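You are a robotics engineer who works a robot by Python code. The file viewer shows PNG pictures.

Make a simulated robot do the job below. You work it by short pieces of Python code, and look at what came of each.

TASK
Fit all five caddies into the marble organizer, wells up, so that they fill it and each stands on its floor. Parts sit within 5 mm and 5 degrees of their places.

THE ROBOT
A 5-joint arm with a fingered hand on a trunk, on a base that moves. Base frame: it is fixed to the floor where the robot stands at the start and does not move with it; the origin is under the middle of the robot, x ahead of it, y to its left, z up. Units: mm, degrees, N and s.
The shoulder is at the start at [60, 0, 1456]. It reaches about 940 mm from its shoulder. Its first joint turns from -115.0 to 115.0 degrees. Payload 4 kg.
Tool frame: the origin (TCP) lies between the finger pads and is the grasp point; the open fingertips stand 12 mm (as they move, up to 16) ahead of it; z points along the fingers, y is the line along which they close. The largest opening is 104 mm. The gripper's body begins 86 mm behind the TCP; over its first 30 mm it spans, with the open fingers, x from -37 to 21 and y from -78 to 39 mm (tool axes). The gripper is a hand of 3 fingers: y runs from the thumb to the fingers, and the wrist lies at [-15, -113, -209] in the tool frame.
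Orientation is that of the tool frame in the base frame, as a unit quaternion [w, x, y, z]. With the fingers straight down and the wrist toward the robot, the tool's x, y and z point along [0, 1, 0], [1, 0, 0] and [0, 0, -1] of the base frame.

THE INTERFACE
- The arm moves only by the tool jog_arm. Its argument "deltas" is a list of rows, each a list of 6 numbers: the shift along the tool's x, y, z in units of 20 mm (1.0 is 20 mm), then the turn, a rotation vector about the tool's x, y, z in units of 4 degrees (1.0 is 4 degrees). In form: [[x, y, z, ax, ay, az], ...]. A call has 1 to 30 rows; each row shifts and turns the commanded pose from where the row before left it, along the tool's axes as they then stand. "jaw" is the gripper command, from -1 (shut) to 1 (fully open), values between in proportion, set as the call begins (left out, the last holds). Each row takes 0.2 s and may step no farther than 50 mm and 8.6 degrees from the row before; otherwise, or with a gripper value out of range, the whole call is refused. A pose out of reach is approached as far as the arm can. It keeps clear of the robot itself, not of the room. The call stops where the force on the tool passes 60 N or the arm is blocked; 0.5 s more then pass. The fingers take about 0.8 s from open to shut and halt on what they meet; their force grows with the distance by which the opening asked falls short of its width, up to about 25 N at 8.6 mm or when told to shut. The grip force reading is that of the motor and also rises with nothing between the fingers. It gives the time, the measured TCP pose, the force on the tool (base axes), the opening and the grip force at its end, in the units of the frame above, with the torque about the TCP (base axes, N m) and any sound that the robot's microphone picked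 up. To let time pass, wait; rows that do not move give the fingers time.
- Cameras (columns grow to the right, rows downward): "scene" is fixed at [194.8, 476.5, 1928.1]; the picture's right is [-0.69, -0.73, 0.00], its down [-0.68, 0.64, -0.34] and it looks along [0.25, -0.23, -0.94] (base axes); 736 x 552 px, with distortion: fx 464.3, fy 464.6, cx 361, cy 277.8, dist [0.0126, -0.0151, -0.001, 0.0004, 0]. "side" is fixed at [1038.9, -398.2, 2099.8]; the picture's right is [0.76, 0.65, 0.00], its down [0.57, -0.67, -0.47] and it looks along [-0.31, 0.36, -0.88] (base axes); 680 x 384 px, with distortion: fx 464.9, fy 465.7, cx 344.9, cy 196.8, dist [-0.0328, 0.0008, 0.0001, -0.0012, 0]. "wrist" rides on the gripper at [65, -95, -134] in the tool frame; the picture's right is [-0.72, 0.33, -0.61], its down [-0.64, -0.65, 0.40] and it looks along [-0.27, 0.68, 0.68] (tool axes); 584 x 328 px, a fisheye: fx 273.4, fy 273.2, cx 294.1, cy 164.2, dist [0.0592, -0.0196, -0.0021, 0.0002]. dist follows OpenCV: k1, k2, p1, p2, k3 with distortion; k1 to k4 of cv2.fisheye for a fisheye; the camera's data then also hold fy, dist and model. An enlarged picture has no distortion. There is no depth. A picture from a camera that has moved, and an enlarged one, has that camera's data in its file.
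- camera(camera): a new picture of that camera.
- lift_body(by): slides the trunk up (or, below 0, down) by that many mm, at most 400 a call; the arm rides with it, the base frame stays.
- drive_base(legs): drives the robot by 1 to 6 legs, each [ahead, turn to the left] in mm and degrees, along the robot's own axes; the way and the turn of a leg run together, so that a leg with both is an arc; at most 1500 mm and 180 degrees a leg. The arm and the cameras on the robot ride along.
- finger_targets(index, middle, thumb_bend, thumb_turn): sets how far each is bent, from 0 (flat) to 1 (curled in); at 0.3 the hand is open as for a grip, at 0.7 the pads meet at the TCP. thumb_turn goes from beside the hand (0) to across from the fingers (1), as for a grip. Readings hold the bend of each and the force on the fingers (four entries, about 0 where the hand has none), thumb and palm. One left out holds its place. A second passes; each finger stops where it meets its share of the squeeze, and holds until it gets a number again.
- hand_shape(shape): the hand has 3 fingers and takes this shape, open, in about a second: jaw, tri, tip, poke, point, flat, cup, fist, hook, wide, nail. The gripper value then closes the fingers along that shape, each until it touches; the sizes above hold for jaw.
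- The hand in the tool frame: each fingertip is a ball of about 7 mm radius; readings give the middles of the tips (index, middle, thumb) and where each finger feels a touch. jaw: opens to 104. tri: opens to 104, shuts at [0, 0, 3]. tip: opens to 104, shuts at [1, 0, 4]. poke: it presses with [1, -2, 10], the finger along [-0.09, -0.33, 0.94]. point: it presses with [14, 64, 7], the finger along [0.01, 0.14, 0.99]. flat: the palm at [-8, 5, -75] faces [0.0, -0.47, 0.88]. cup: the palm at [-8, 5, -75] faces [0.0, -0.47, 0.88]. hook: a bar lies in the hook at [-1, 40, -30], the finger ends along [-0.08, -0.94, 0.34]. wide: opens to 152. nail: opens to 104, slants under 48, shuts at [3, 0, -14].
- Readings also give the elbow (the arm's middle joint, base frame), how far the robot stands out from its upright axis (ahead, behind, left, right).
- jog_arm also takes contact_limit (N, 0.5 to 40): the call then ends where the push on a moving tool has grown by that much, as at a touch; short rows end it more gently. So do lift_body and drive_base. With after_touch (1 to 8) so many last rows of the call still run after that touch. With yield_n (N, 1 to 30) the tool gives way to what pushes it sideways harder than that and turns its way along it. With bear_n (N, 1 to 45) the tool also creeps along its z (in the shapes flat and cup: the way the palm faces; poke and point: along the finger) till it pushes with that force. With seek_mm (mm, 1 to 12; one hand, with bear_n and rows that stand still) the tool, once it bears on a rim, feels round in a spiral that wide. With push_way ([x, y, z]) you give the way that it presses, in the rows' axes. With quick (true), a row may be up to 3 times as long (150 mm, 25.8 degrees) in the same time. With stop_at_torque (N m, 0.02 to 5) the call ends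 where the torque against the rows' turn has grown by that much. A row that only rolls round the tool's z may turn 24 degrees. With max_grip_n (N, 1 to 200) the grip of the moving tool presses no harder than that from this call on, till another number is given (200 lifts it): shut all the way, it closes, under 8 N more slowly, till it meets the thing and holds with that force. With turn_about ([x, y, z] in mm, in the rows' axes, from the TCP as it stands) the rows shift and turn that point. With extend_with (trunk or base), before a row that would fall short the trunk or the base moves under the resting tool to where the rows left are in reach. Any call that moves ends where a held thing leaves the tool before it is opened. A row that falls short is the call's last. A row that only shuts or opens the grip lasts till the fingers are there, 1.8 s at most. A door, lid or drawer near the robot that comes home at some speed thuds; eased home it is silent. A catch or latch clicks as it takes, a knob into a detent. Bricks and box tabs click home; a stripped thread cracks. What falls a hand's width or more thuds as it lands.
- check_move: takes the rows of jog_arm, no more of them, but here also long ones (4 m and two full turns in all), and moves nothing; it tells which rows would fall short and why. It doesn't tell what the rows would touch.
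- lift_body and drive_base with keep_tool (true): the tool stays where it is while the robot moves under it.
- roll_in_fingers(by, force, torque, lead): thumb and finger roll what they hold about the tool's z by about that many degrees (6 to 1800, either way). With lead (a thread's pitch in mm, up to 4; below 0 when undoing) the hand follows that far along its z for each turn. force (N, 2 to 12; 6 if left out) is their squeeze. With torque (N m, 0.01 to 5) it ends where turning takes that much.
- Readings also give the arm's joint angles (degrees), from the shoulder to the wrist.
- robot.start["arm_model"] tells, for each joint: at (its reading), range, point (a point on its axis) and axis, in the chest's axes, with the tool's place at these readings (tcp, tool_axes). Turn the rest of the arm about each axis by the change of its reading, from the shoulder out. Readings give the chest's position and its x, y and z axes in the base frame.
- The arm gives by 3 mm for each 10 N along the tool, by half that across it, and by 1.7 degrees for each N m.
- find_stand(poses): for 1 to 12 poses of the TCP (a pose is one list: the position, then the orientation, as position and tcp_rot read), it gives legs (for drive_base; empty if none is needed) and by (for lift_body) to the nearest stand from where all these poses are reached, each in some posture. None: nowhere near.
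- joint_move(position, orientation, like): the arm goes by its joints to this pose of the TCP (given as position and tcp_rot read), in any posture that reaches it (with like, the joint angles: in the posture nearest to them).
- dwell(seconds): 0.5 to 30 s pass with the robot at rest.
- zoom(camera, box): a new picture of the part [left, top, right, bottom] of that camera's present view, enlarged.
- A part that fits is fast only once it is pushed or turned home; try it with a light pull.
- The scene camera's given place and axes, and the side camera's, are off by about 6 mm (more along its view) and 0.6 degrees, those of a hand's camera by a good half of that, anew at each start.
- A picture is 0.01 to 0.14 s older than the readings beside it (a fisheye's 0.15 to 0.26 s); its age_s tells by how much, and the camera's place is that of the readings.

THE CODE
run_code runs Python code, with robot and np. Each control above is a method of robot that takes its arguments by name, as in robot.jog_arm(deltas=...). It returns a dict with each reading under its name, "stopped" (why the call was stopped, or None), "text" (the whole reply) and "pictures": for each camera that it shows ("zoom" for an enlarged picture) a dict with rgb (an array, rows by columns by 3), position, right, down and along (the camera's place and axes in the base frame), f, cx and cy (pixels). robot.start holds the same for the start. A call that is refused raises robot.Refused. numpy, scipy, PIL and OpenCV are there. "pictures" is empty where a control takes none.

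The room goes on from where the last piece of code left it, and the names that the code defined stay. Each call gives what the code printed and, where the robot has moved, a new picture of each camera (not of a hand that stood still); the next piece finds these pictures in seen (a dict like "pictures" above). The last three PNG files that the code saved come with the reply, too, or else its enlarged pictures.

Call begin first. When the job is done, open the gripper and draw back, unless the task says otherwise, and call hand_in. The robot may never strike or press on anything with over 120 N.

Request:
begin()

```text
The code runs in /workdir/runs/start0.
time: 0.0
position: [296.0, -140.2, 1019.4]
tcp_rot: [-0.001, 0.884, 0.468, 0.002]
contact_force: [0.3, -0.3, 0.5]
torque: [-0.01, 0.0, 0.0]
grip_width: 103.6
grasp_force: 0.1
shape: jaw
bend: [0.3, 0.3, 0.3, 0.97]
finger forces: [0.1, 0.1, 0.1, 0.1, 0.0, 0.0]
fingertips: [[6.0, 58.5, 3.6], [-11.2, 58.9, 4.2], [0.3, -59.2, 2.3]]
joint angles: [33.8, 69.1, 0.0, 145.3, 0.0, -71.4, 0.5]
elbow: [332.4, -185.1, 1541.4]
trunk travel left (down, up): [-969.0, 21.0]
robot x, y, heading: [-2.3, -0.3, 0.2]
stands out: [418.0, 286.0, 326.0, 326.0]
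chest position: [0.6, -0.1, 1456.2]
chest axes: [[1.0, 0.0, 0.0], [0.0, 1.0, 0.0], [0.0, 0.0, 1.0]]
at 0 s; pictures: scene, wrist, side
```

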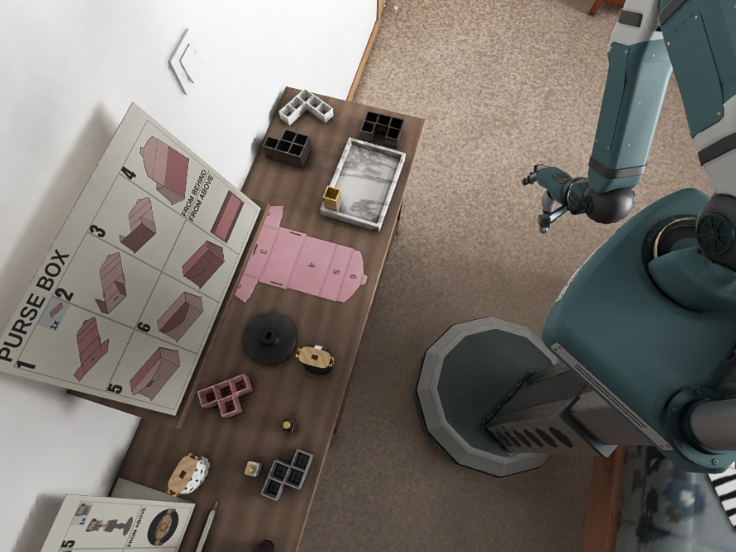

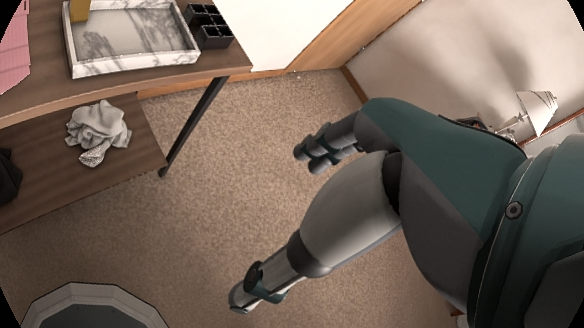

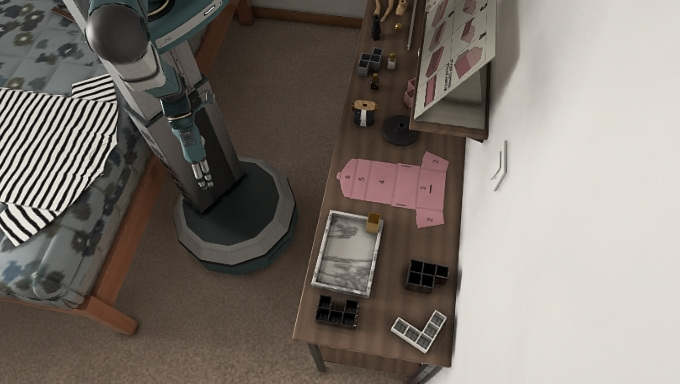

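```python
import json
print({k:(v if k not in('pictures','text') else None) for k,v in robot.start.items()})
r=robot.zoom(camera='scene',box=[250,75,430,240])
r=robot.zoom(camera='side',box=[290,195,470,370])
r=robot.zoom(camera='scene',box=[170,350,350,520])
```

```text
{'stopped': None, 'text': None, 'time': 0.0, 'position': [296.0, -140.2, 1019.4], 'tcp_rot': [-0.001, 0.884, 0.468, 0.002], 'contact_force': [0.3, -0.3, 0.5], 'torque': [-0.01, 0.0, 0.0], 'grip_width': 103.6, 'grasp_force': 0.1, 'shape': 'jaw', 'bend': [0.3, 0.3, 0.3, 0.97], 'finger forces': [0.1, 0.1, 0.1, 0.1, 0.0, 0.0], 'fingertips': [[6.0, 58.5, 3.6], [-11.2, 58.9, 4.2], [0.3, -59.2, 2.3]], 'joint angles': [33.8, 69.1, 0.0, 145.3, 0.0, -71.4, 0.5], 'elbow': [332.4, -185.1, 1541.4], 'trunk travel left (down, up)': [-969.0, 21.0], 'robot x, y, heading': [-2.3, -0.3, 0.2], 'stands out': [418.0, 286.0, 326.0, 326.0], 'chest position': [0.6, -0.1, 1456.2], 'chest axes': [[1.0, 0.0, 0.0], [0.0, 1.0, 0.0], [0.0, 0.0, 1.0]], 'pictures': None, 'arm_model': {'at': [33.79, 69.08, 0.0, 145.28, 0.0, -71.36, 0.48], 'range': [[-112.0, 112.0], [-18.0, 155.0], [0.0, 0.0], [2.0, 147.0], [0.0, 0.0], [-115.0, 115.0], [-172.0, 172.0]], 'point': [[60.0, 0.0, -99.9], [60.0, 0.0, 0.1], [139.0, -52.9, 36.4], [334.5, -183.8, 86.3], [306.9, -165.3, -28.4], [193.8, -89.6, -227.5], [228.8, -113.0, -283.4]], 'axis': [[0.0, 0.0, -1.0], [0.5562, 0.831, 0.0], [0.0, 0.0, 0.0], [0.5562, 0.831, 0.0], [0.0, 0.0, 0.0], [0.5562, 0.831, 0.0], [0.5001, -0.3347, -0.7987]], 'slides': [False, False, False, False, False, False, False], 'tcp': [296.7, -139.9, -436.6], 'tool_axes': [[0.5618, 0.8272, 0.0051], [0.8273, -0.5618, -0.0001], [0.0028, 0.0043, -1.0]]}}
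at 0 s; pictures: 002_zoom.png, 003_zoom.png, 004_zoom.png
```

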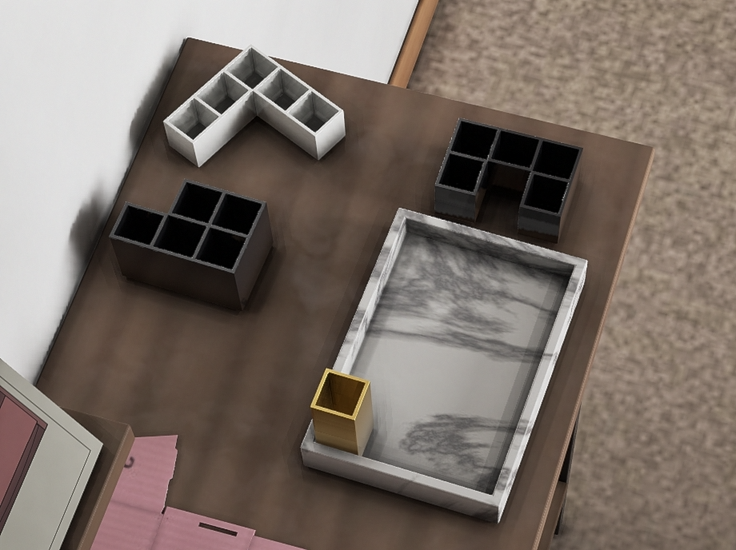

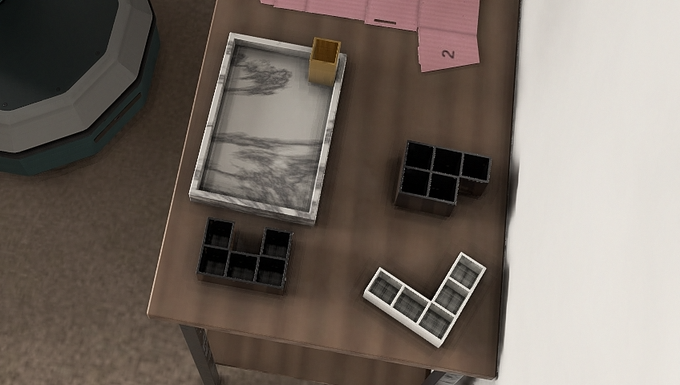

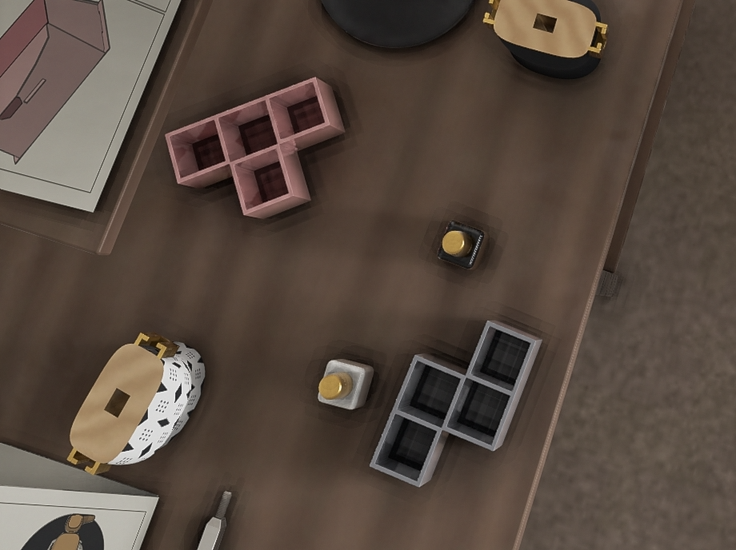

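```python
import cv2, os
from PIL import Image
from scipy.spatial.transform import Rotation as Rot
from scipy.optimize import least_squares
np.set_printoptions(precision=2,suppress=True,linewidth=160)
print(os.getcwd(), os.listdir('.'))
for k,p in robot.start['pictures'].items():
    print(k,{a:(b if a!='rgb' else b.shape) for a,b in p.items()})
Z={}
Z['s_tray']=robot.zoom(camera='scene',box=[305,125,420,240])['pictures']['zoom']
Z['d_tray']=robot.zoom(camera='side',box=[290,200,410,305])['pictures']['zoom']
for k,p in Z.items():
    print(k,{a:(b if a!='rgb' else b.shape) for a,b in p.items()})
```

```text
/workdir/runs/start0 ['now.json', '.link', '.new', '.mark', '.shown', 'printed.txt', 'pics']
scene {'position': array([ 194.8,  476.5, 1928.1]), 'right': array([-0.69, -0.73,  0.  ]), 'down': array([-0.68,  0.64, -0.34]), 'along': array([ 0.25, -0.23, -0.94]), 'f': 464.3, 'cx': 361.0, 'cy': 277.8, 'fy': 464.6, 'dist': array([ 0.01, -0.02, -0.  ,  0.  ,  0.  ]), 'model': 'radial', 'age_s': 0.095, 'rgb': (552, 736, 3)}
wrist {'position': array([ 253.3,  -34.4, 1152.8]), 'right': array([-0.13, -0.78,  0.61]), 'down': array([-0.9 , -0.16, -0.41]), 'along': array([ 0.42, -0.6 , -0.68]), 'f': 273.4, 'cx': 294.1, 'cy': 164.2, 'fy': 273.2, 'dist': array([ 0.06, -0.02, -0.  ,  0.  ]), 'model': 'fisheye', 'age_s': 0.221, 'rgb': (328, 584, 3)}
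side {'position': array([1038.9, -398.2, 2099.8]), 'right': array([0.76, 0.65, 0.  ]), 'down': array([ 0.57, -0.67, -0.47]), 'along': array([-0.31,  0.36, -0.88]), 'f': 464.9, 'cx': 344.9, 'cy': 196.8, 'fy': 465.7, 'dist': array([-0.03,  0.  ,  0.  , -0.  ,  0.  ]), 'model': 'radial', 'age_s': 0.101, 'rgb': (384, 680, 3)}
s_tray {'position': array([ 194.8,  476.5, 1928.1]), 'right': array([-0.69, -0.73,  0.  ]), 'down': array([-0.68,  0.64, -0.34]), 'along': array([ 0.25, -0.23, -0.94]), 'f': 2228.6, 'cx': 360.8, 'cy': 731.4, 'age_s': 0.095, 'rgb': (550, 736, 3)}
d_tray {'position': array([1038.9, -398.2, 2099.8]), 'right': array([0.76, 0.65, 0.  ]), 'down': array([ 0.57, -0.67, -0.47]), 'along': array([-0.31,  0.36, -0.88]), 'f': 1702.8, 'cx': 320.9, 'cy': -11.9, 'age_s': 0.101, 'rgb': (385, 680, 3)}
at 0 s; pictures: 005_zoom.png, 006_zoom.png
```

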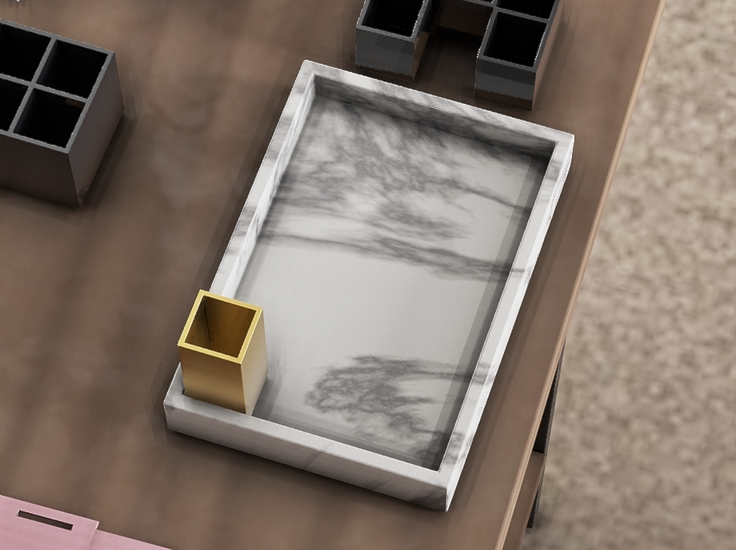

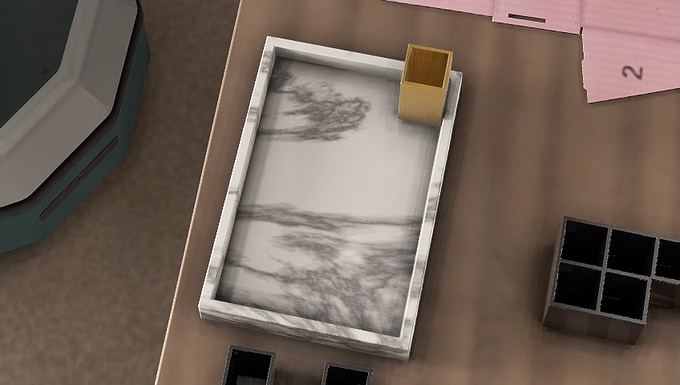

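```python
H='''
import numpy as np, cv2
from PIL import Image
from scipy.spatial.transform import Rotation as Rot
from scipy.optimize import least_squares
def camR(p):
    R=np.array([p['right'],p['down'],p['along']],float)
    u,s,vt=np.linalg.svd(R); return u@vt
def ray(p,uv):
    uv=np.atleast_2d(np.array(uv,float))
    K=np.array([[p['f'],0,p['cx']],[0,p.get('fy',p['f']),p['cy']],[0,0,1]])
    if p.get('model')=='fisheye':
        n=cv2.fisheye.undistortPoints(uv.reshape(-1,1,2),K,np.array(p['dist'],float)).reshape(-1,2)
    elif p.get('model')=='radial':
        n=cv2.undistortPoints(uv.reshape(-1,1,2),K,np.array(p['dist'],float)).reshape(-1,2)
    else:
        n=(uv-[p['cx'],p['cy']])/[K[0,0],K[1,1]]
    d=np.c_[n,np.ones(len(n))]@camR(p)
    return d/np.linalg.norm(d,axis=1)[:,None]
def proj(p,X):
    X=np.atleast_2d(np.array(X,float))
    c=(X-np.array(p['position']))@camR(p).T
    fx=p['f'];fy=p.get('fy',fx)
    if p.get('model')=='fisheye':
        r=np.hypot(c[:,0],c[:,1]);th=np.arctan2(r,c[:,2]);k=p['dist']
        td=th*(1+k[0]*th**2+k[1]*th**4+k[2]*th**6+k[3]*th**8)
        n=c[:,:2]*(td/np.maximum(r,1e-9))[:,None]
    else:
        n=c[:,:2]/c[:,2:]
        if p.get('model')=='radial':
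            k1,k2,p1,p2,k3=p['dist'];x,y=n.T;r2=x*x+y*y;s=1+k1*r2+k2*r2**2+k3*r2**3
            n=np.c_[x*s+2*p1*x*y+p2*(r2+2*x*x),y*s+p1*(r2+2*y*y)+2*p2*x*y]
    return n*[fx,fy]+[p['cx'],p['cy']]
def onz(p,uv,z):
    d=ray(p,uv);o=np.array(p['position'],float)
    return o+d*((z-o[2])/d[:,2])[:,None]
def tri(obs):
    A=np.zeros((3,3));b=np.zeros(3);L=[]
    for p,uv in obs:
        d=ray(p,uv)[0];o=np.array(p['position'],float);M=np.eye(3)-np.outer(d,d);A+=M;b+=M@o;L.append((M,o))
    X=np.linalg.solve(A,b)
    return X,[round(float(np.linalg.norm(M@(X-o))),1) for M,o in L]
def q2R(q): return Rot.from_quat([q[1],q[2],q[3],q[0]]).as_matrix()
def R2q(R):
    q=Rot.from_matrix(R).as_quat(); return [float(q[3]),float(q[0]),float(q[1]),float(q[2])]
def save(a,name): Image.fromarray(np.asarray(a,np.uint8)).save(name)
'''
open('h.py','w').write(H); exec(H)
s=Z['s_tray'];d=Z['d_tray']
for n,a,b in [('near+y',(446,487),(266,36)),('far+y',(165,400),(463,72)),('far-y',(305,60),(410,349)),('near-y',(574,135),(199,307)),('gold far+y',(178,343),(453,51)),('gold near+y',(243,362),(409,43)),('gold near-y',(262,308),(402,81)),('gold far-y',(201,290),(447,88))]:
    print(n,*tri([(s,a),(d,b)]))
Z['s_V']=robot.zoom(camera='scene',box=[250,78,373,170])['pictures']['zoom']
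Z['s_U']=robot.zoom(camera='scene',box=[320,85,443,177])['pictures']['zoom']
Z['d_VP']=robot.zoom(camera='side',box=[335,250,505,360])['pictures']['zoom']
```

```text
near+y [575.15  64.71 798.01] [8.9, 8.9]
far+y [724.97 144.23 800.07] [10.0, 10.0]
far-y [839.77 -70.6  801.11] [10.1, 10.1]
near-y [ 690.79 -150.96  799.81] [10.5, 10.5]
gold far+y [720.56 131.51 854.47] [9.1, 9.1]
gold near+y [687.98 113.9  854.12] [9.8, 9.8]
gold near-y [705.35  83.61 854.59] [9.5, 9.5]
gold far-y [736.89 101.14 855.67] [10.1, 10.1]
at 0 s; pictures: 007_zoom.png, 008_zoom.png, 009_zoom.png
```

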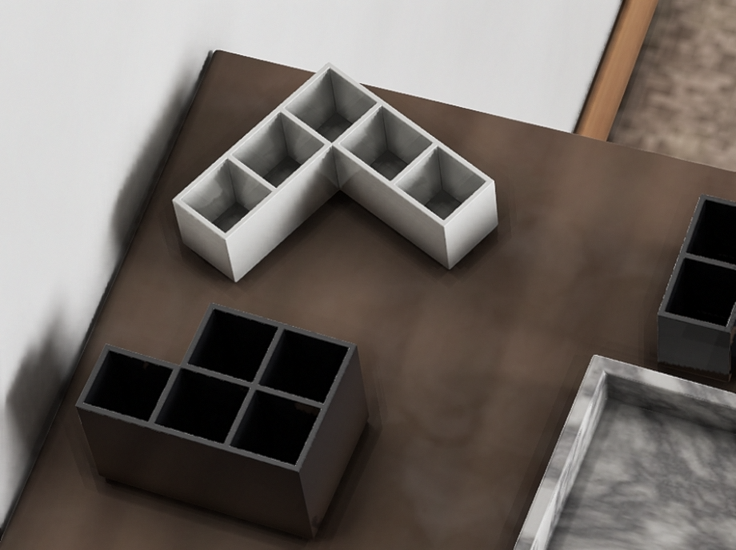

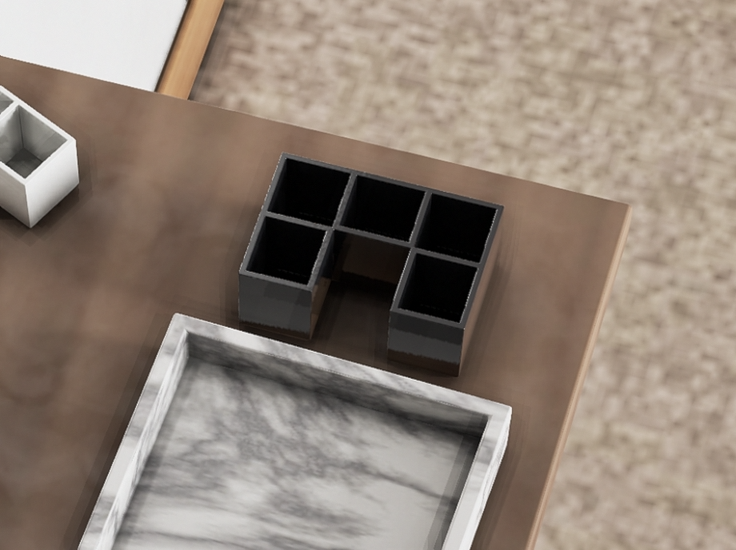

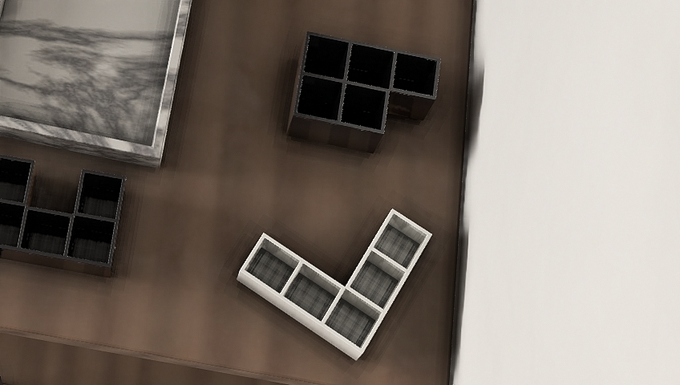

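```python
Z['s_TS']=robot.zoom(camera='scene',box=[165,365,350,505])['pictures']['zoom']
Z['d_TS']=robot.zoom(camera='side',box=[335,40,450,125])['pictures']['zoom']
Z['s_hand']=robot.zoom(camera='scene',box=[505,150,645,255])['pictures']['zoom']
```

```text
at 0 s; pictures: 010_zoom.png, 011_zoom.png, 012_zoom.png
```

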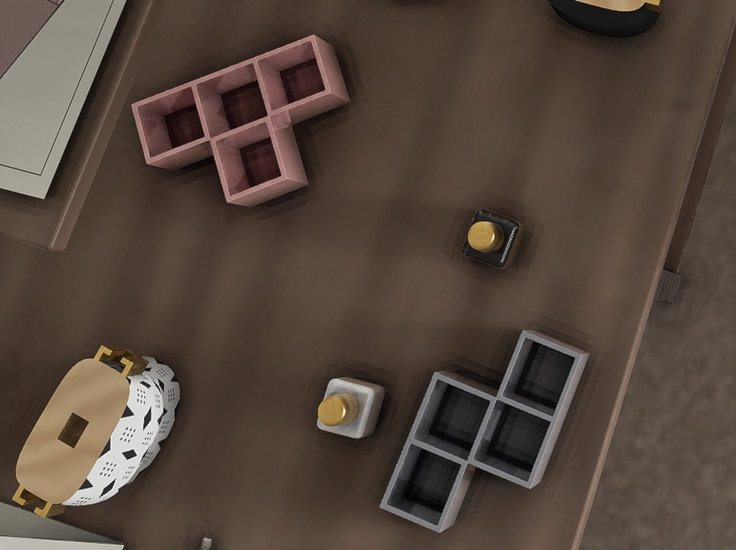

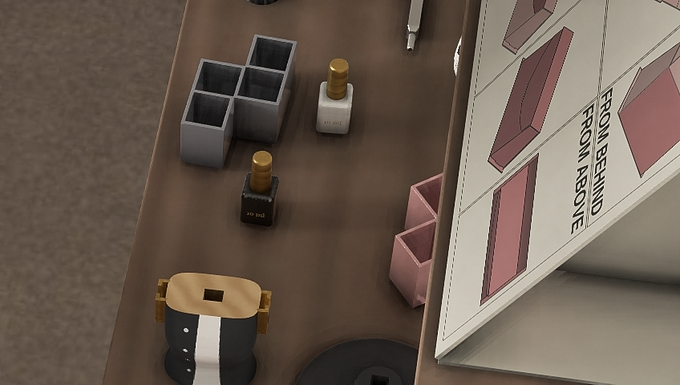

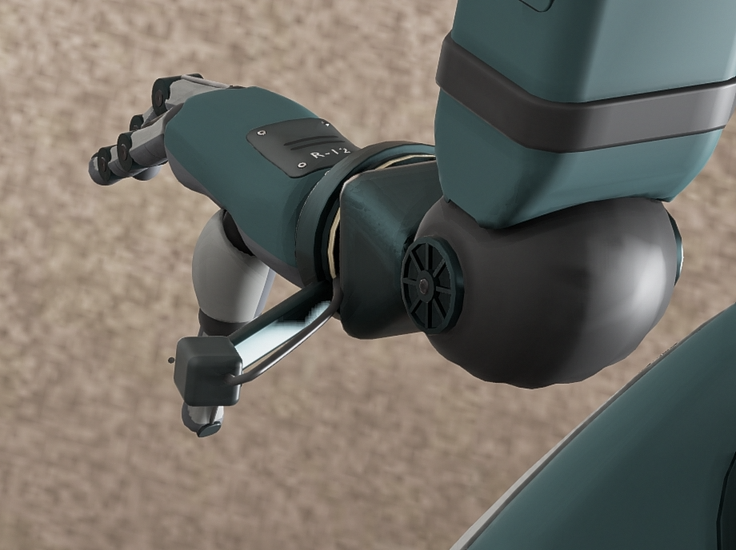

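```python
sc=robot.start['pictures']['scene']; sd=robot.start['pictures']['side']
print('table corner near-right',tri([(Z['s_U'],(630,205)),(sd,(293,338))]))
print('V tops'); 
for a,b in [((329,63),(360,350)),((495,181),(240,270)),((445,221),(264,234)),((226,237),(394,209)),((173,200),(432,234))]:
    print(tri([(Z['s_V'],a),(Z['d_VP'],b)]))
print('P tops')
for a,b in [((300,471),(307,32)),((77,405),(440,59)),((107,345),(436,98)),((214,304),(384,132)),((357,344),(296,114))]:
    print(tri([(Z['s_V'],a),(Z['d_VP'],b)]))
print('U tops')
for a,b in [((239,273),(126,177)),((283,154),(112,265))]:
    print(tri([(Z['s_U'],a),(Z['d_VP'],b)]))
print('S tops')
for a,b in [((589,354),(181,123)),((524,330),(223,128)),((380,508),(297,41)),((440,532),(252,35))]:
    print(tri([(Z['s_TS'],a),(Z['d_TS'],b)]))
print('T',tri([(Z['s_TS'],(316,35)),(Z['d_TS'],(417,262))]),tri([(Z['s_TS'],(332,89)),(Z['d_TS'],(394,236))]))
print('edge',onz(sc,[(425,119),(400,192),(290,552),(285,87),(66,391),(179,428)],772))
print('board',tri([(sc,(262,206)),(sd,(410,122))]),tri([(sc,(133,102)),(sd,(494,50))]))
```

```text
table corner near-right (array([ 747.57, -295.49,  771.15]), [11.3, 11.3])
V tops
(array([1054.97,  -90.91,  808.7 ]), [8.0, 8.0])
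(array([ 945.74, -102.72,  806.73]), [9.4, 9.4])
(array([943.47, -68.03, 808.35]), [9.2, 9.2])
(array([1011.45,   15.67,  806.92]), [9.3, 9.3])
(array([1046.69,   19.49,  805.95]), [8.6, 8.6])
P tops
(array([871.03,  84.85, 827.48]), [9.0, 9.0])
(array([970.1 , 136.89, 827.95]), [8.3, 8.3])
(array([986.15, 105.91, 829.24]), [8.9, 8.9])
(array([969.56,  54.49, 829.49]), [9.5, 9.5])
(array([905.67,  20.44, 829.61]), [10.0, 10.0])
U tops
(array([ 829.84, -104.19,  811.18]), [9.6, 9.6])
(array([ 865.75, -166.64,  812.95]), [10.3, 10.3])
S tops
(array([264.65, 573.37, 807.07]), [11.8, 11.8])
(array([298.16, 590.38, 810.24]), [9.7, 9.7])
(array([282.54, 710.27, 806.22]), [9.6, 9.6])
(array([249.3 , 692.75, 805.79]), [8.3, 8.3])
T (array([509.25, 571.81, 819.47]), [9.1, 9.1]) (array([478.24, 584.73, 815.72]), [8.6, 8.6])
edge [[ 740.81 -303.08  772.  ]
 [ 614.68  -70.95  772.  ]
 [ 145.2   735.88  772.  ]
 [1123.06  -72.99  772.  ]
 [ 780.13  910.37  772.  ]
 [ 521.81  760.71  772.  ]]
board (array([ 672.74,  307.18, 1085.28]), [1.8, 1.8]) (array([ 794.21,  393.74, 1357.03]), [4.7, 4.7])
at 0 s; pictures: none, as the robot has not moved
```

```python
Tt=onz(Z['s_TS'],[(316,35),(332,89),(271,114),(289,178),(227,202),(210,139),(148,164),(132,104)],817); print(Tt)
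print(np.degrees(np.arctan2(*(Tt[7]-Tt[0])[1::-1])))
SH={'V':[(0,2),(1,2),(2,2),(2,1),(2,0)][:0]+[(0,0),(1,0),(2,0),(2,1),(2,2)],
'P':[(0,1),(1,1),(2,1),(0,0),(1,0)],'U':[(0,0),(1,0),(2,0),(0,1),(2,1)],'S':[(0,0),(0,1),(1,1),(1,2)],'T':[(1,0),(1,1),(1,2),(0,1)]}
def rots(c):
    out=[]
    for k in range(4):
        a=np.array(c);a=a-a.min(0);out.append((k,frozenset(map(tuple,a))))
        c=[(-y,x) for x,y in c]
    return out
sols=[]
def solve(free,left,cur):
    if not left: sols.append(dict(cur));return
    t=min(free)
    for n in left:
        seen_=set()
        for k,c in rots(SH[n]):
            if c in seen_: continue
            seen_.add(c)
            m=min(c);cc={(int(x-m[0]+t[0]),int(y-m[1]+t[1])) for x,y in c}
            if cc<=free:
                cur[n]=(k,cc);solve(free-cc,[l for l in left if l!=n],cur);del cur[n]
solve({(i,j) for i in range(4) for j in range(6)}-{(3,5)},list(SH),{})
print(len(sols))
for s_ in sols:
    print({n:v[0]*90 for n,v in s_.items()})
    for i in range(3,-1,-1):
        print(' '.join(next((n for n,v in s_.items() if (i,j) in v[1]),'g') for j in range(5,-1,-1)))
```

```text
[[503.08 565.57 817.  ]
 [471.48 578.47 817.  ]
 [484.88 613.89 817.  ]
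 [448.63 628.78 817.  ]
 [462.76 663.49 817.  ]
 [498.16 648.99 817.  ]
 [511.71 684.2  817.  ]
 [546.1  670.45 817.  ]]
67.69800784208694
1
{'U': 270, 'V': 180, 'S': 90, 'P': 0, 'T': 0}
g P T T T S
V P P T S S
V P P U S U
V V V U U U
at 0 s; pictures: none, as the robot has not moved
```

```python
H2='''
A0=np.radians(30.0)
RT=np.array([[np.cos(A0),np.sin(A0),0],[-np.sin(A0),np.cos(A0),0],[0,0,1]])
def uv(X): return np.array(X,float)@RT.T
def xy(U): return np.array(U,float)@RT
def ortho(p,z,u0,u1,v0,v1,s):
    # top view: up=+u, left=+v ; s mm per px
    us=np.arange(u1,u0,-s);vs=np.arange(v1,v0,-s)
    U,V=np.meshgrid(us,vs,indexing='ij')
    X=xy(np.c_[U.ravel(),V.ravel(),np.full(U.size,z)])
    q=proj(p,X).astype(np.float32)
    c=(X-np.array(p['position']))@camR(p).T
    bad=(c[:,2]<(0.3 if p.get('model')!='fisheye' else 0.05)*np.linalg.norm(c,axis=1));q[bad]=-10
    return cv2.remap(p['rgb'],q[:,0].reshape(U.shape),q[:,1].reshape(U.shape),cv2.INTER_LINEAR)
def grid(im,u0,u1,v0,v1,s,step,col=(0,255,0)):
    im=im.copy()
    for u in np.arange(np.ceil(u0/step)*step,u1,step):
        r=int(round((u1-u)/s));cv2.line(im,(0,r),(im.shape[1],r),col,1);cv2.putText(im,str(int(u)),(2,r-2),0,0.4,col,1)
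    for v in np.arange(np.ceil(v0/step)*step,v1,step):
        c=int(round((v1-v)/s));cv2.line(im,(c,0),(c,im.shape[0]),col,1);cv2.putText(im,str(int(v)),(c+2,12),0,0.4,col,1)
    return im
'''
open('h.py','a').write(H2);exec(H2)
a=(-1500,1200,-2200,1500,4)
save(grid(ortho(sc,0,*a),*a,500),'o1.png');save(grid(ortho(sd,0,*a),*a,500),'o2.png');save(grid(ortho(robot.start['pictures']['wrist'],0,*a),*a,500),'o3.png')
```

```text
at 0 s; pictures: o1.png, o2.png, o3.png
```

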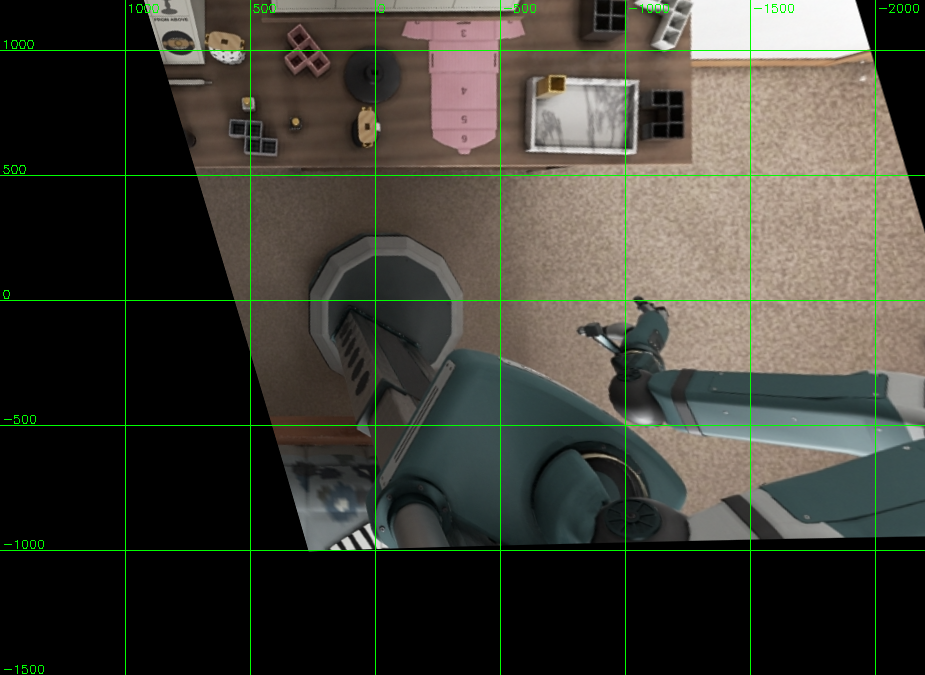

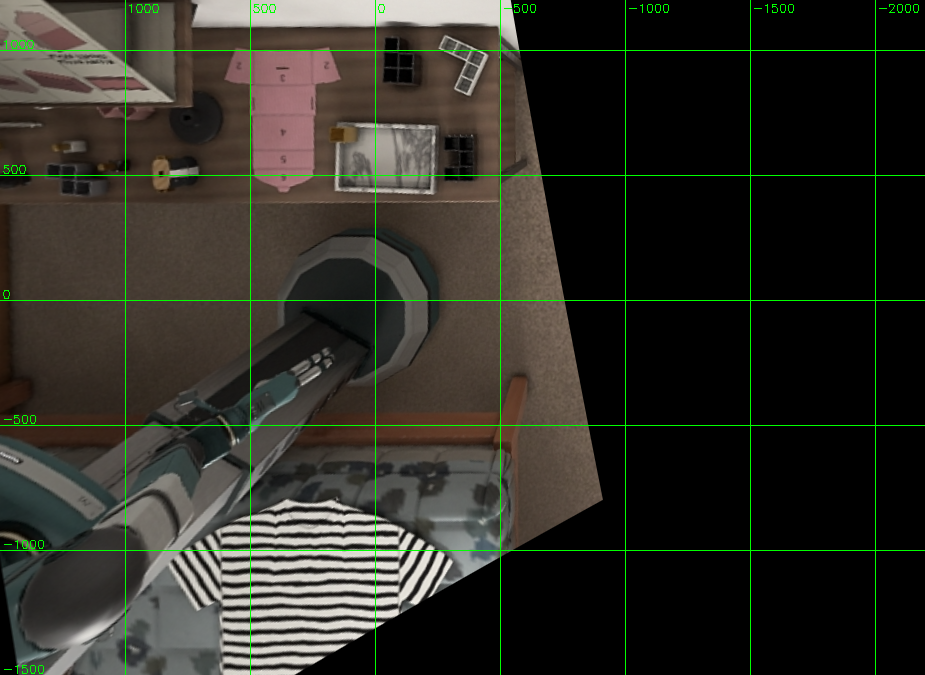

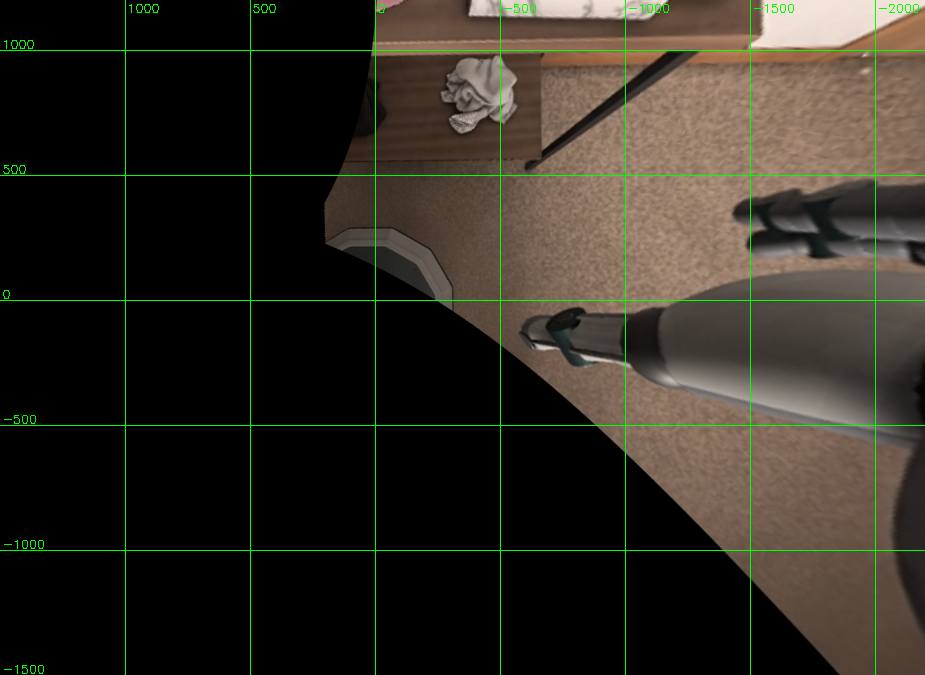

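```python
H3='''
AM=robot.start['arm_model']
JI=[0,1,3,5,6]
Q0=np.array(AM['at']);PT=np.array(AM['point']);AX=np.array(AM['axis'])
def _orth(R):
    u,s,vt=np.linalg.svd(R);return u@vt
TR0=_orth(np.array(AM['tool_axes']).T);TP0=np.array(AM['tcp'])
LO=np.array([AM['range'][i][0] for i in JI]);HI=np.array([AM['range'][i][1] for i in JI])
def fk(q5,links=False):
    R=np.eye(3);t=np.zeros(3);L=[]
    for a,i in zip(q5,JI):
        L.append(R@PT[i]+t)
        Ri=Rot.from_rotvec(AX[i]/np.linalg.norm(AX[i])*np.radians(a-Q0[i])).as_matrix()
        t=R@(PT[i]-Ri@PT[i])+t;R=R@Ri
    if links: return R@TP0+t,R@TR0,L
    return R@TP0+t,R@TR0
def Rz(a): return Rot.from_euler('z',a,degrees=True).as_matrix()
def Rv(v): return Rot.from_rotvec(np.radians(v)).as_matrix()
ST={'r':robot.start}
def upd(r):
    if 'position' in r: ST['r']=r
    return r
def pos(): return np.array(ST['r']['position'],float)
def rot(): return q2R(ST['r']['tcp_rot'])
def q5(): return np.array(ST['r']['joint angles'])[JI]
def chest():
    r=ST['r'];return np.array(r['chest position'],float),Rz(r['robot x, y, heading'][2])
def q7(q):
    o=[0.0]*7
    for a,i in zip(q,JI): o[i]=float(a)
    return o
def fkw(q):
    c,C=chest();p,R=fk(q);return C@p+c,C@R
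DOWN=np.array([0,0,1.0])
def ik(P,d=DOWN,q0=None,ch=None):
    # TCP at P (base frame), tool-frame vector d pointing straight down
    c,C=ch if ch is not None else chest()
    Pc=C.T@(np.array(P,float)-c);d=np.array(d,float);d=d/np.linalg.norm(d)
    if q0 is None: q0=q5()
    def f(q):
        p,R=fk(q);return np.r_[p-Pc,300*(R@d-[0,0,-1])]
    s=least_squares(f,np.clip(q0,LO+.01,HI-.01),bounds=(LO,HI))
    p,R=fk(s.x)
    return s.x,C@R,float(np.linalg.norm(s.fun))
def yaw(R): return float(np.degrees(np.arctan2(R[1,1],R[0,1]))-30+180)%360-180
def show(r=None):
    r=r or ST['r'];R=q2R(r['tcp_rot']);b=r['robot x, y, heading']
    print('t%.0f'%r['time'],'uvz',uv(r['position']),'phi %.1f'%yaw(R),'down',-R[2],'F',uv(r['contact_force']),'w',r['grip_width'],'gf',r['grasp_force'],'q',np.array(r['joint angles'])[JI],'base',uv([b[0],b[1],0])[:2],'%.1f'%(b[2]-30),'cz',r['chest position'][2],'STOP' if r['stopped'] else '',r['stopped'] or '')
def rows_for(poses,P0=None,R0=None):
    P=pos() if P0 is None else P0;R=rot() if R0 is None else R0;rows=[]
    for p,r in poses:
        rows.append([float(x) for x in np.r_[R.T@(p-P)/20,np.degrees(Rot.from_matrix(R.T@r).as_rotvec())/4]]);P,R=p,r
    return rows
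def drive(legs,**k):
    r=upd(robot.drive_base(legs=[[float(a),float(b)] for a,b in legs],**k));show(r);return r
def base():
    b=ST['r']['robot x, y, heading'];p=uv([b[0],b[1],0]);return p[0],p[1],b[2]-30
def wrap(a): return (a+180)%360-180
def jm(q):
    p,R=fkw(q);r=upd(robot.joint_move(position=[float(x) for x in p],orientation=R2q(R),like=q7(q)));show(r);return r
'''
open('h.py','a').write(H3);exec(H3)
print(fkw(q5()),pos(),rot())
r=drive([[150,0]])
print(r['text'])
```

```text
(array([ 297.62, -138.89, 1019.61]), array([[ 0.56,  0.83,  0.  ],
       [ 0.83, -0.56,  0.  ],
       [ 0.01, -0.  , -1.  ]])) [ 296.  -140.2 1019.4] [[ 0.56  0.83  0.  ]
 [ 0.83 -0.56  0.  ]
 [ 0.    0.   -1.  ]]
t2 uvz [ 314.39 -343.06 1020.1 ] phi -64.2 down [-0. -0.  1.] F [0.06 0.31 0.3 ] w 103.6 gf 0.1 q [ 33.8  69.1 145.3 -71.3   0.5] base [125.46 -78.09] -30.1 cz 1454.8  
time: 1.9
position: [443.8, -139.9, 1020.1]
tcp_rot: [-0.001, 0.884, 0.468, 0.002]
contact_force: [-0.1, 0.3, 0.3]
torque: [0.01, 0.01, -0.02]
grip_width: 103.6
grasp_force: 0.1
shape: jaw
bend: [0.3, 0.3, 0.3, 0.97]
finger forces: [0.1, 0.0, 0.0, 0.0, 0.0, 0.0]
fingertips: [[6.0, 58.5, 3.6], [-11.2, 58.9, 4.2], [0.3, -59.2, 2.3]]
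joint angles: [33.8, 69.1, 0.0, 145.3, 0.0, -71.3, 0.5]
elbow: [482.7, -184.7, 1540.8]
trunk travel left (down, up): [-969.0, 21.0]
robot x, y, heading: [147.7, -4.9, -0.1]
stands out: [417.0, 286.0, 326.0, 326.0]
chest position: [147.8, 1.7, 1454.8]
chest axes: [[1.0, -0.0007, 0.0007], [0.0007, 1.0, 0.0], [-0.0007, 0.0, 1.0]]
at 2 s; pictures: scene, wrist, side
```

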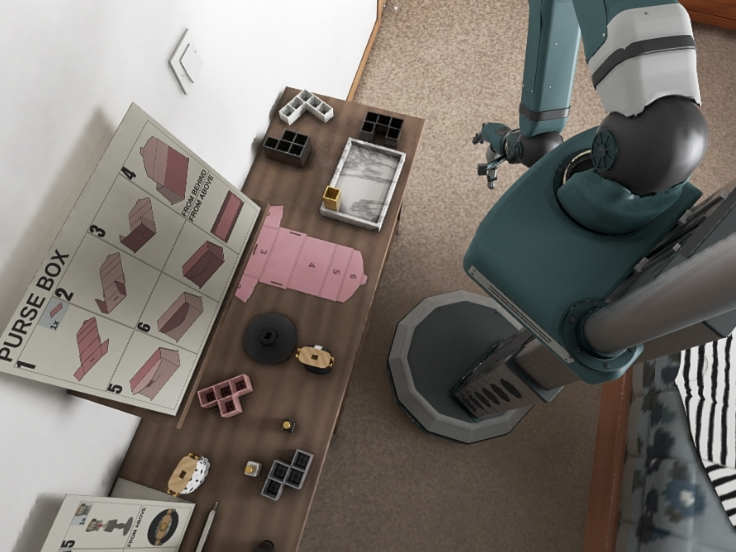

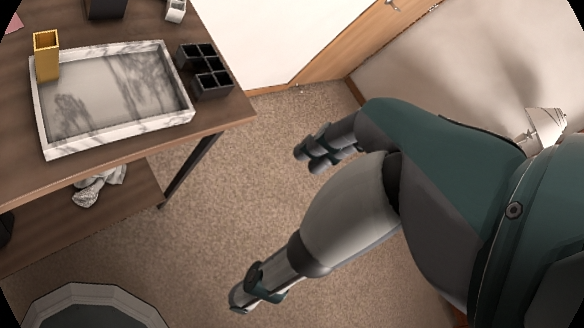

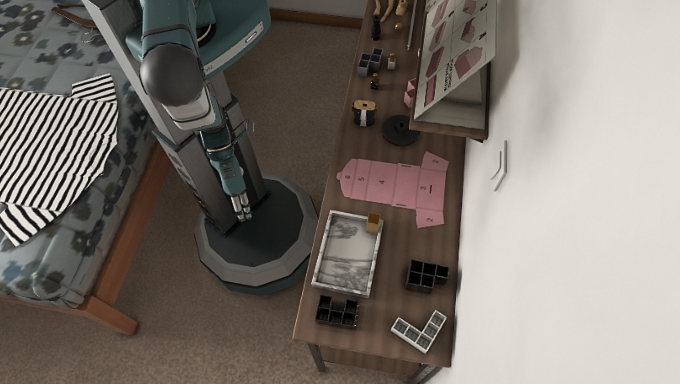

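```python
H4='''
def chest():
    r=ST['r'];return np.array(r['chest position'],float),_orth(np.array(r['chest axes'],float).T)
def base():
    c,C=chest();p=uv(c);return p[0],p[1],wrap(np.degrees(np.arctan2(C[1,0],C[0,0]))-30)
def show(r=None):
    r=r or ST['r'];R=q2R(r['tcp_rot'])
    print('t%.0f'%r['time'],'uvz',uv(r['position']),'phi %.1f'%yaw(R),'down',-R[2],'F',uv(r['contact_force']),'w',r['grip_width'],'gf',r['grasp_force'],'q',np.array(r['joint angles'])[JI],'base %.0f %.0f %.1f'%base(),'cz',r['chest position'][2],('STOP '+str(r['stopped'])) if r['stopped'] else '')
def jog(rows,**k):
    for i in range(0,len(rows),30):
        r=upd(robot.jog_arm(deltas=rows[i:i+30],**k))
        if r['stopped']: break
    show(r);return r
def jpath(q1,dq=6,dp=35,**k):
    q0=q5();n=1
    while True:
        Ps=[fkw(q0+(q1-q0)*i/n) for i in range(n+1)]
        rows=rows_for(Ps[1:],*Ps[0]);a=np.array(rows)
        if np.linalg.norm(a[:,:3],axis=1).max()*20<=dp and np.linalg.norm(a[:,3:],axis=1).max()*4<=dq: break
        n+=1
    return jog(rows,**k)
def zoomat(cam,X,half,p=None):
    p=p or robot.camera(camera=cam)['pictures'][cam]
    c=proj(p,X)[0];h,w=p['rgb'].shape[:2];hw=half;hh=half*h/w
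    cx=min(max(c[0],hw),w-hw);cy=min(max(c[1],hh),h-hh)
    return robot.zoom(camera=cam,box=[int(cx-hw),int(cy-hh),int(cx+hw),int(cy+hh)])['pictures']['zoom']
def overlay_tool(p,P,R,xs=0,step=20):
    im=p['rgb'].copy()
    for y in range(-100,101,step):
        q=proj(p,[P+R@[xs,y,z] for z in np.linspace(-140,20,9)]);cv2.polylines(im,[np.int32(q*16)],False,(0,255,0) if y else (255,0,0),1,cv2.LINE_AA,4)
    for z in range(-140,21,step):
        q=proj(p,[P+R@[xs,y,z] for y in np.linspace(-100,100,9)]);cv2.polylines(im,[np.int32(q*16)],False,(0,255,0) if z else (255,0,0),1,cv2.LINE_AA,4)
    return im
'''
open('h.py','a').write(H4);exec(H4)
print(fkw(q5())[0],pos())
qq=np.array([25,60,125,-85,90.]);p,R=fkw(qq);print(uv(p),R)
for t in np.linspace(0,1,6): print(uv(fkw(q5()+(qq-q5())*t)[0]))
```

```text
[ 444.23 -138.13 1018.22] [ 443.8 -139.9 1020.1]
[ 526.82 -535.77 1210.04] [[ 0.16  0.2   0.97]
 [-0.07 -0.97  0.21]
 [ 0.98 -0.1  -0.14]]
[ 315.65 -341.74 1018.22]
[ 362.12 -389.98 1036.91]
[ 408.5  -435.03 1066.76]
[ 452.62 -475.13 1106.87]
[ 492.52 -508.95 1155.44]
[ 526.82 -535.77 1210.04]
at 2 s; pictures: none, as the robot has not moved
```

```python
r=jpath(qq,jaw=-0.27)
print(r['fingertips'],r['bend'])
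for cam in ['side','scene']:
    z=zoomat(cam,pos()+rot()@[0,0,-50],80)
    save(np.vstack([z['rgb'],overlay_tool(z,pos(),rot())]),cam+'_hand.png')
```

```text
t6 uvz [ 527.1  -538.84 1212.6 ] phi -108.3 down [-0.99  0.1   0.14] F [0.14 0.04 0.9 ] w 37.5 gf 0.1 q [ 25.   60.  124.9 -85.1  89.9] base 128 -74 -30.0 cz 1456.3 
[[5.8, 25.9, 4.0], [-11.1, 27.1, 3.8], [0.3, -27.1, 3.1]] [0.55, 0.55, 0.55, 1.0]
at 6 s; pictures: scene, wrist, side, side_hand.png, scene_hand.png
```

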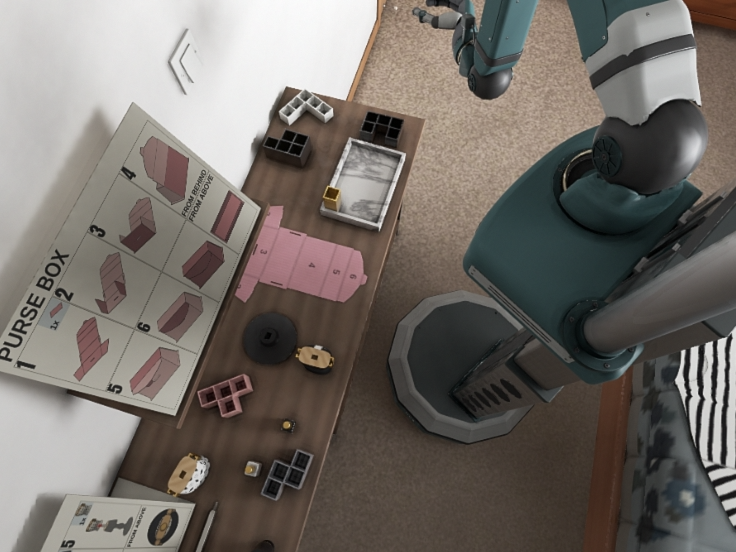

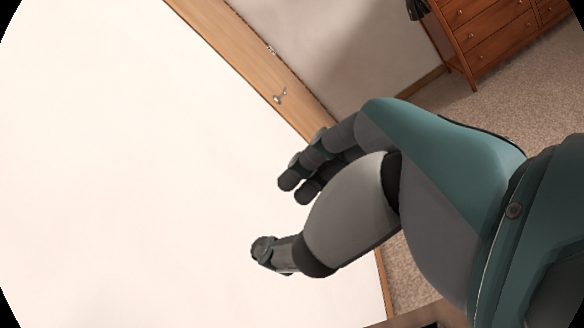

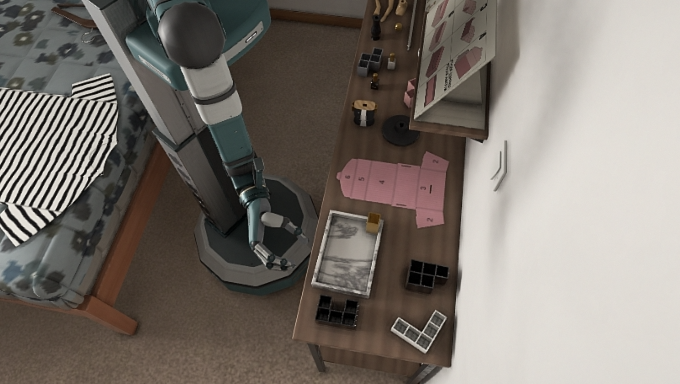

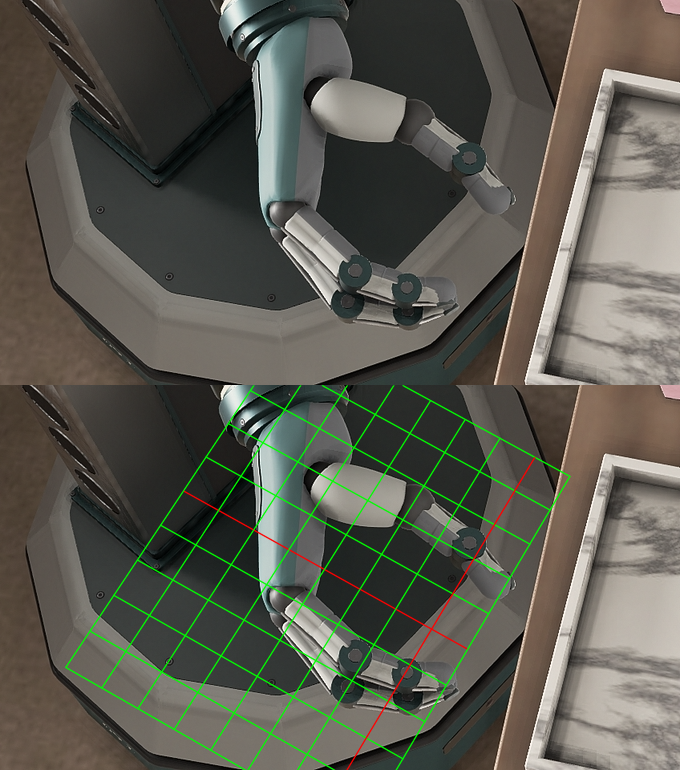

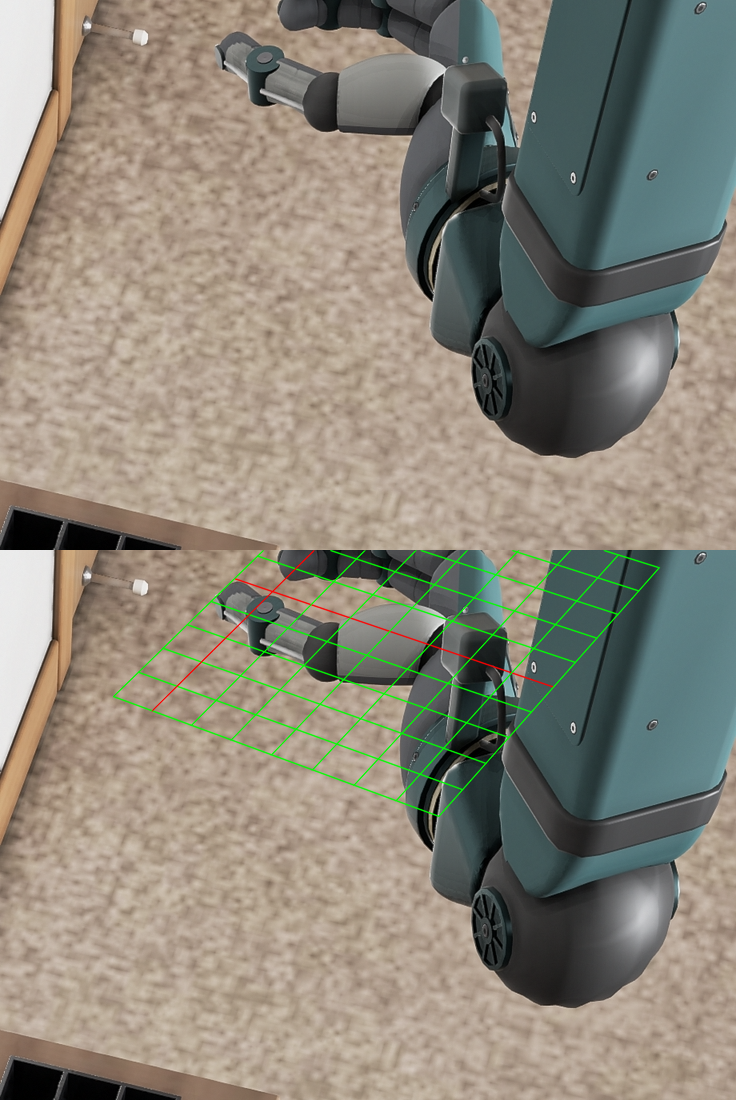

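```python
H5='''
def line(U1,d1=None,step=20,dstep=4,**k):
    # straight TCP path to table-frame point U1, keeping tool vector d down (blending to d1)
    P0=pos();R0=rot();d0=-R0[2];d1=d0 if d1 is None else np.array(d1,float)/np.linalg.norm(d1)
    P1=xy(U1);ang=np.degrees(np.arccos(np.clip(d0@d1,-1,1)))
    n=max(1,int(np.ceil(np.linalg.norm(P1-P0)/step)),int(np.ceil(ang/dstep)))
    while True:
        q=q5();poses=[]
        for i in range(1,n+1):
            P=P0+(P1-P0)*i/n;q,R,e=ik(P,d0+(d1-d0)*i/n,q)
            if e>1.5: raise RuntimeError('unreachable %s %s %.1f'%(uv(P),q,e))
            poses.append((P,R))
        rows=rows_for(poses)
        if np.linalg.norm(np.array(rows)[:,3:],axis=1).max()*4<8: break
        n+=1
    return jog(rows,**k)
def zbox(cam,Xs,p=None,m=6,minw=100):
    p=p or robot.camera(camera=cam)['pictures'][cam]
    q=proj(p,Xs);h,w=p['rgb'].shape[:2];lo=q.min(0)-m;hi=q.max(0)+m;c=(lo+hi)/2
    hw=max((hi[0]-lo[0])/2,(hi[1]-lo[1])/2*w/h,minw/2);hw=min(hw,w/2);hh=hw*h/w
    cx=min(max(c[0],hw),w-hw);cy=min(max(c[1],hh),h-hh)
    z=robot.zoom(camera=cam,box=[int(cx-hw),int(cy-hh),int(cx+hw),int(cy+hh)])['pictures']['zoom']
    z['cam']=cam;z['tcp']=(pos(),rot());return z
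'''
open('h.py','a').write(H5);exec(H5)
qa,Ra,e=ik(xy([590,-400,960]),q0=[0,70,110,-40,0]);print(qa,e)
for t in np.linspace(0,1,6): print(uv(fkw(q5()+(qa-q5())*t)[0]))
r=jpath(qa,jaw=1)
p=r['pictures']['wrist'];print({k:(v.tolist() if hasattr(v,'tolist') else v) for k,v in p.items() if k!='rgb'})
trayc=xy([[u,v,800] for u in (520,700) for v in (-480,-230)])
z=zbox('wrist',trayc,p);print({k:(v.tolist() if hasattr(v,'tolist') else v) for k,v in z.items() if k not in('rgb','tcp')})
```

```text
[  7.47  72.75 104.17 -33.92  -0.01] 5.948251693881134e-14
[ 526.6  -538.21 1211.85]
[ 558.24 -518.79 1152.17]
[ 579.85 -492.78 1094.95]
[ 591.4  -462.64 1042.72]
[ 594.08 -430.97  997.38]
[ 590. -400.  960.]
t10 uvz [ 590.52 -398.79  959.4 ] phi -37.4 down [0. 0. 1.] F [-0.4  -0.69  0.3 ] w 97.2 gf 0.0 q [  7.5  72.8 104.3 -34.3  -0.2] base 129 -74 -30.0 cz 1456.3 
Traceback (most recent call last):
  File "code11", line 30, in <module>
    p=r['pictures']['wrist'];print({k:(v.tolist() if hasattr(v,'tolist') else v) for k,v in p.items() if k!='rgb'})
      ~~~~~~~~~~~~~^^^^^^^^^
KeyError: 'wrist'
at 10 s; pictures: scene, wrist, side
```

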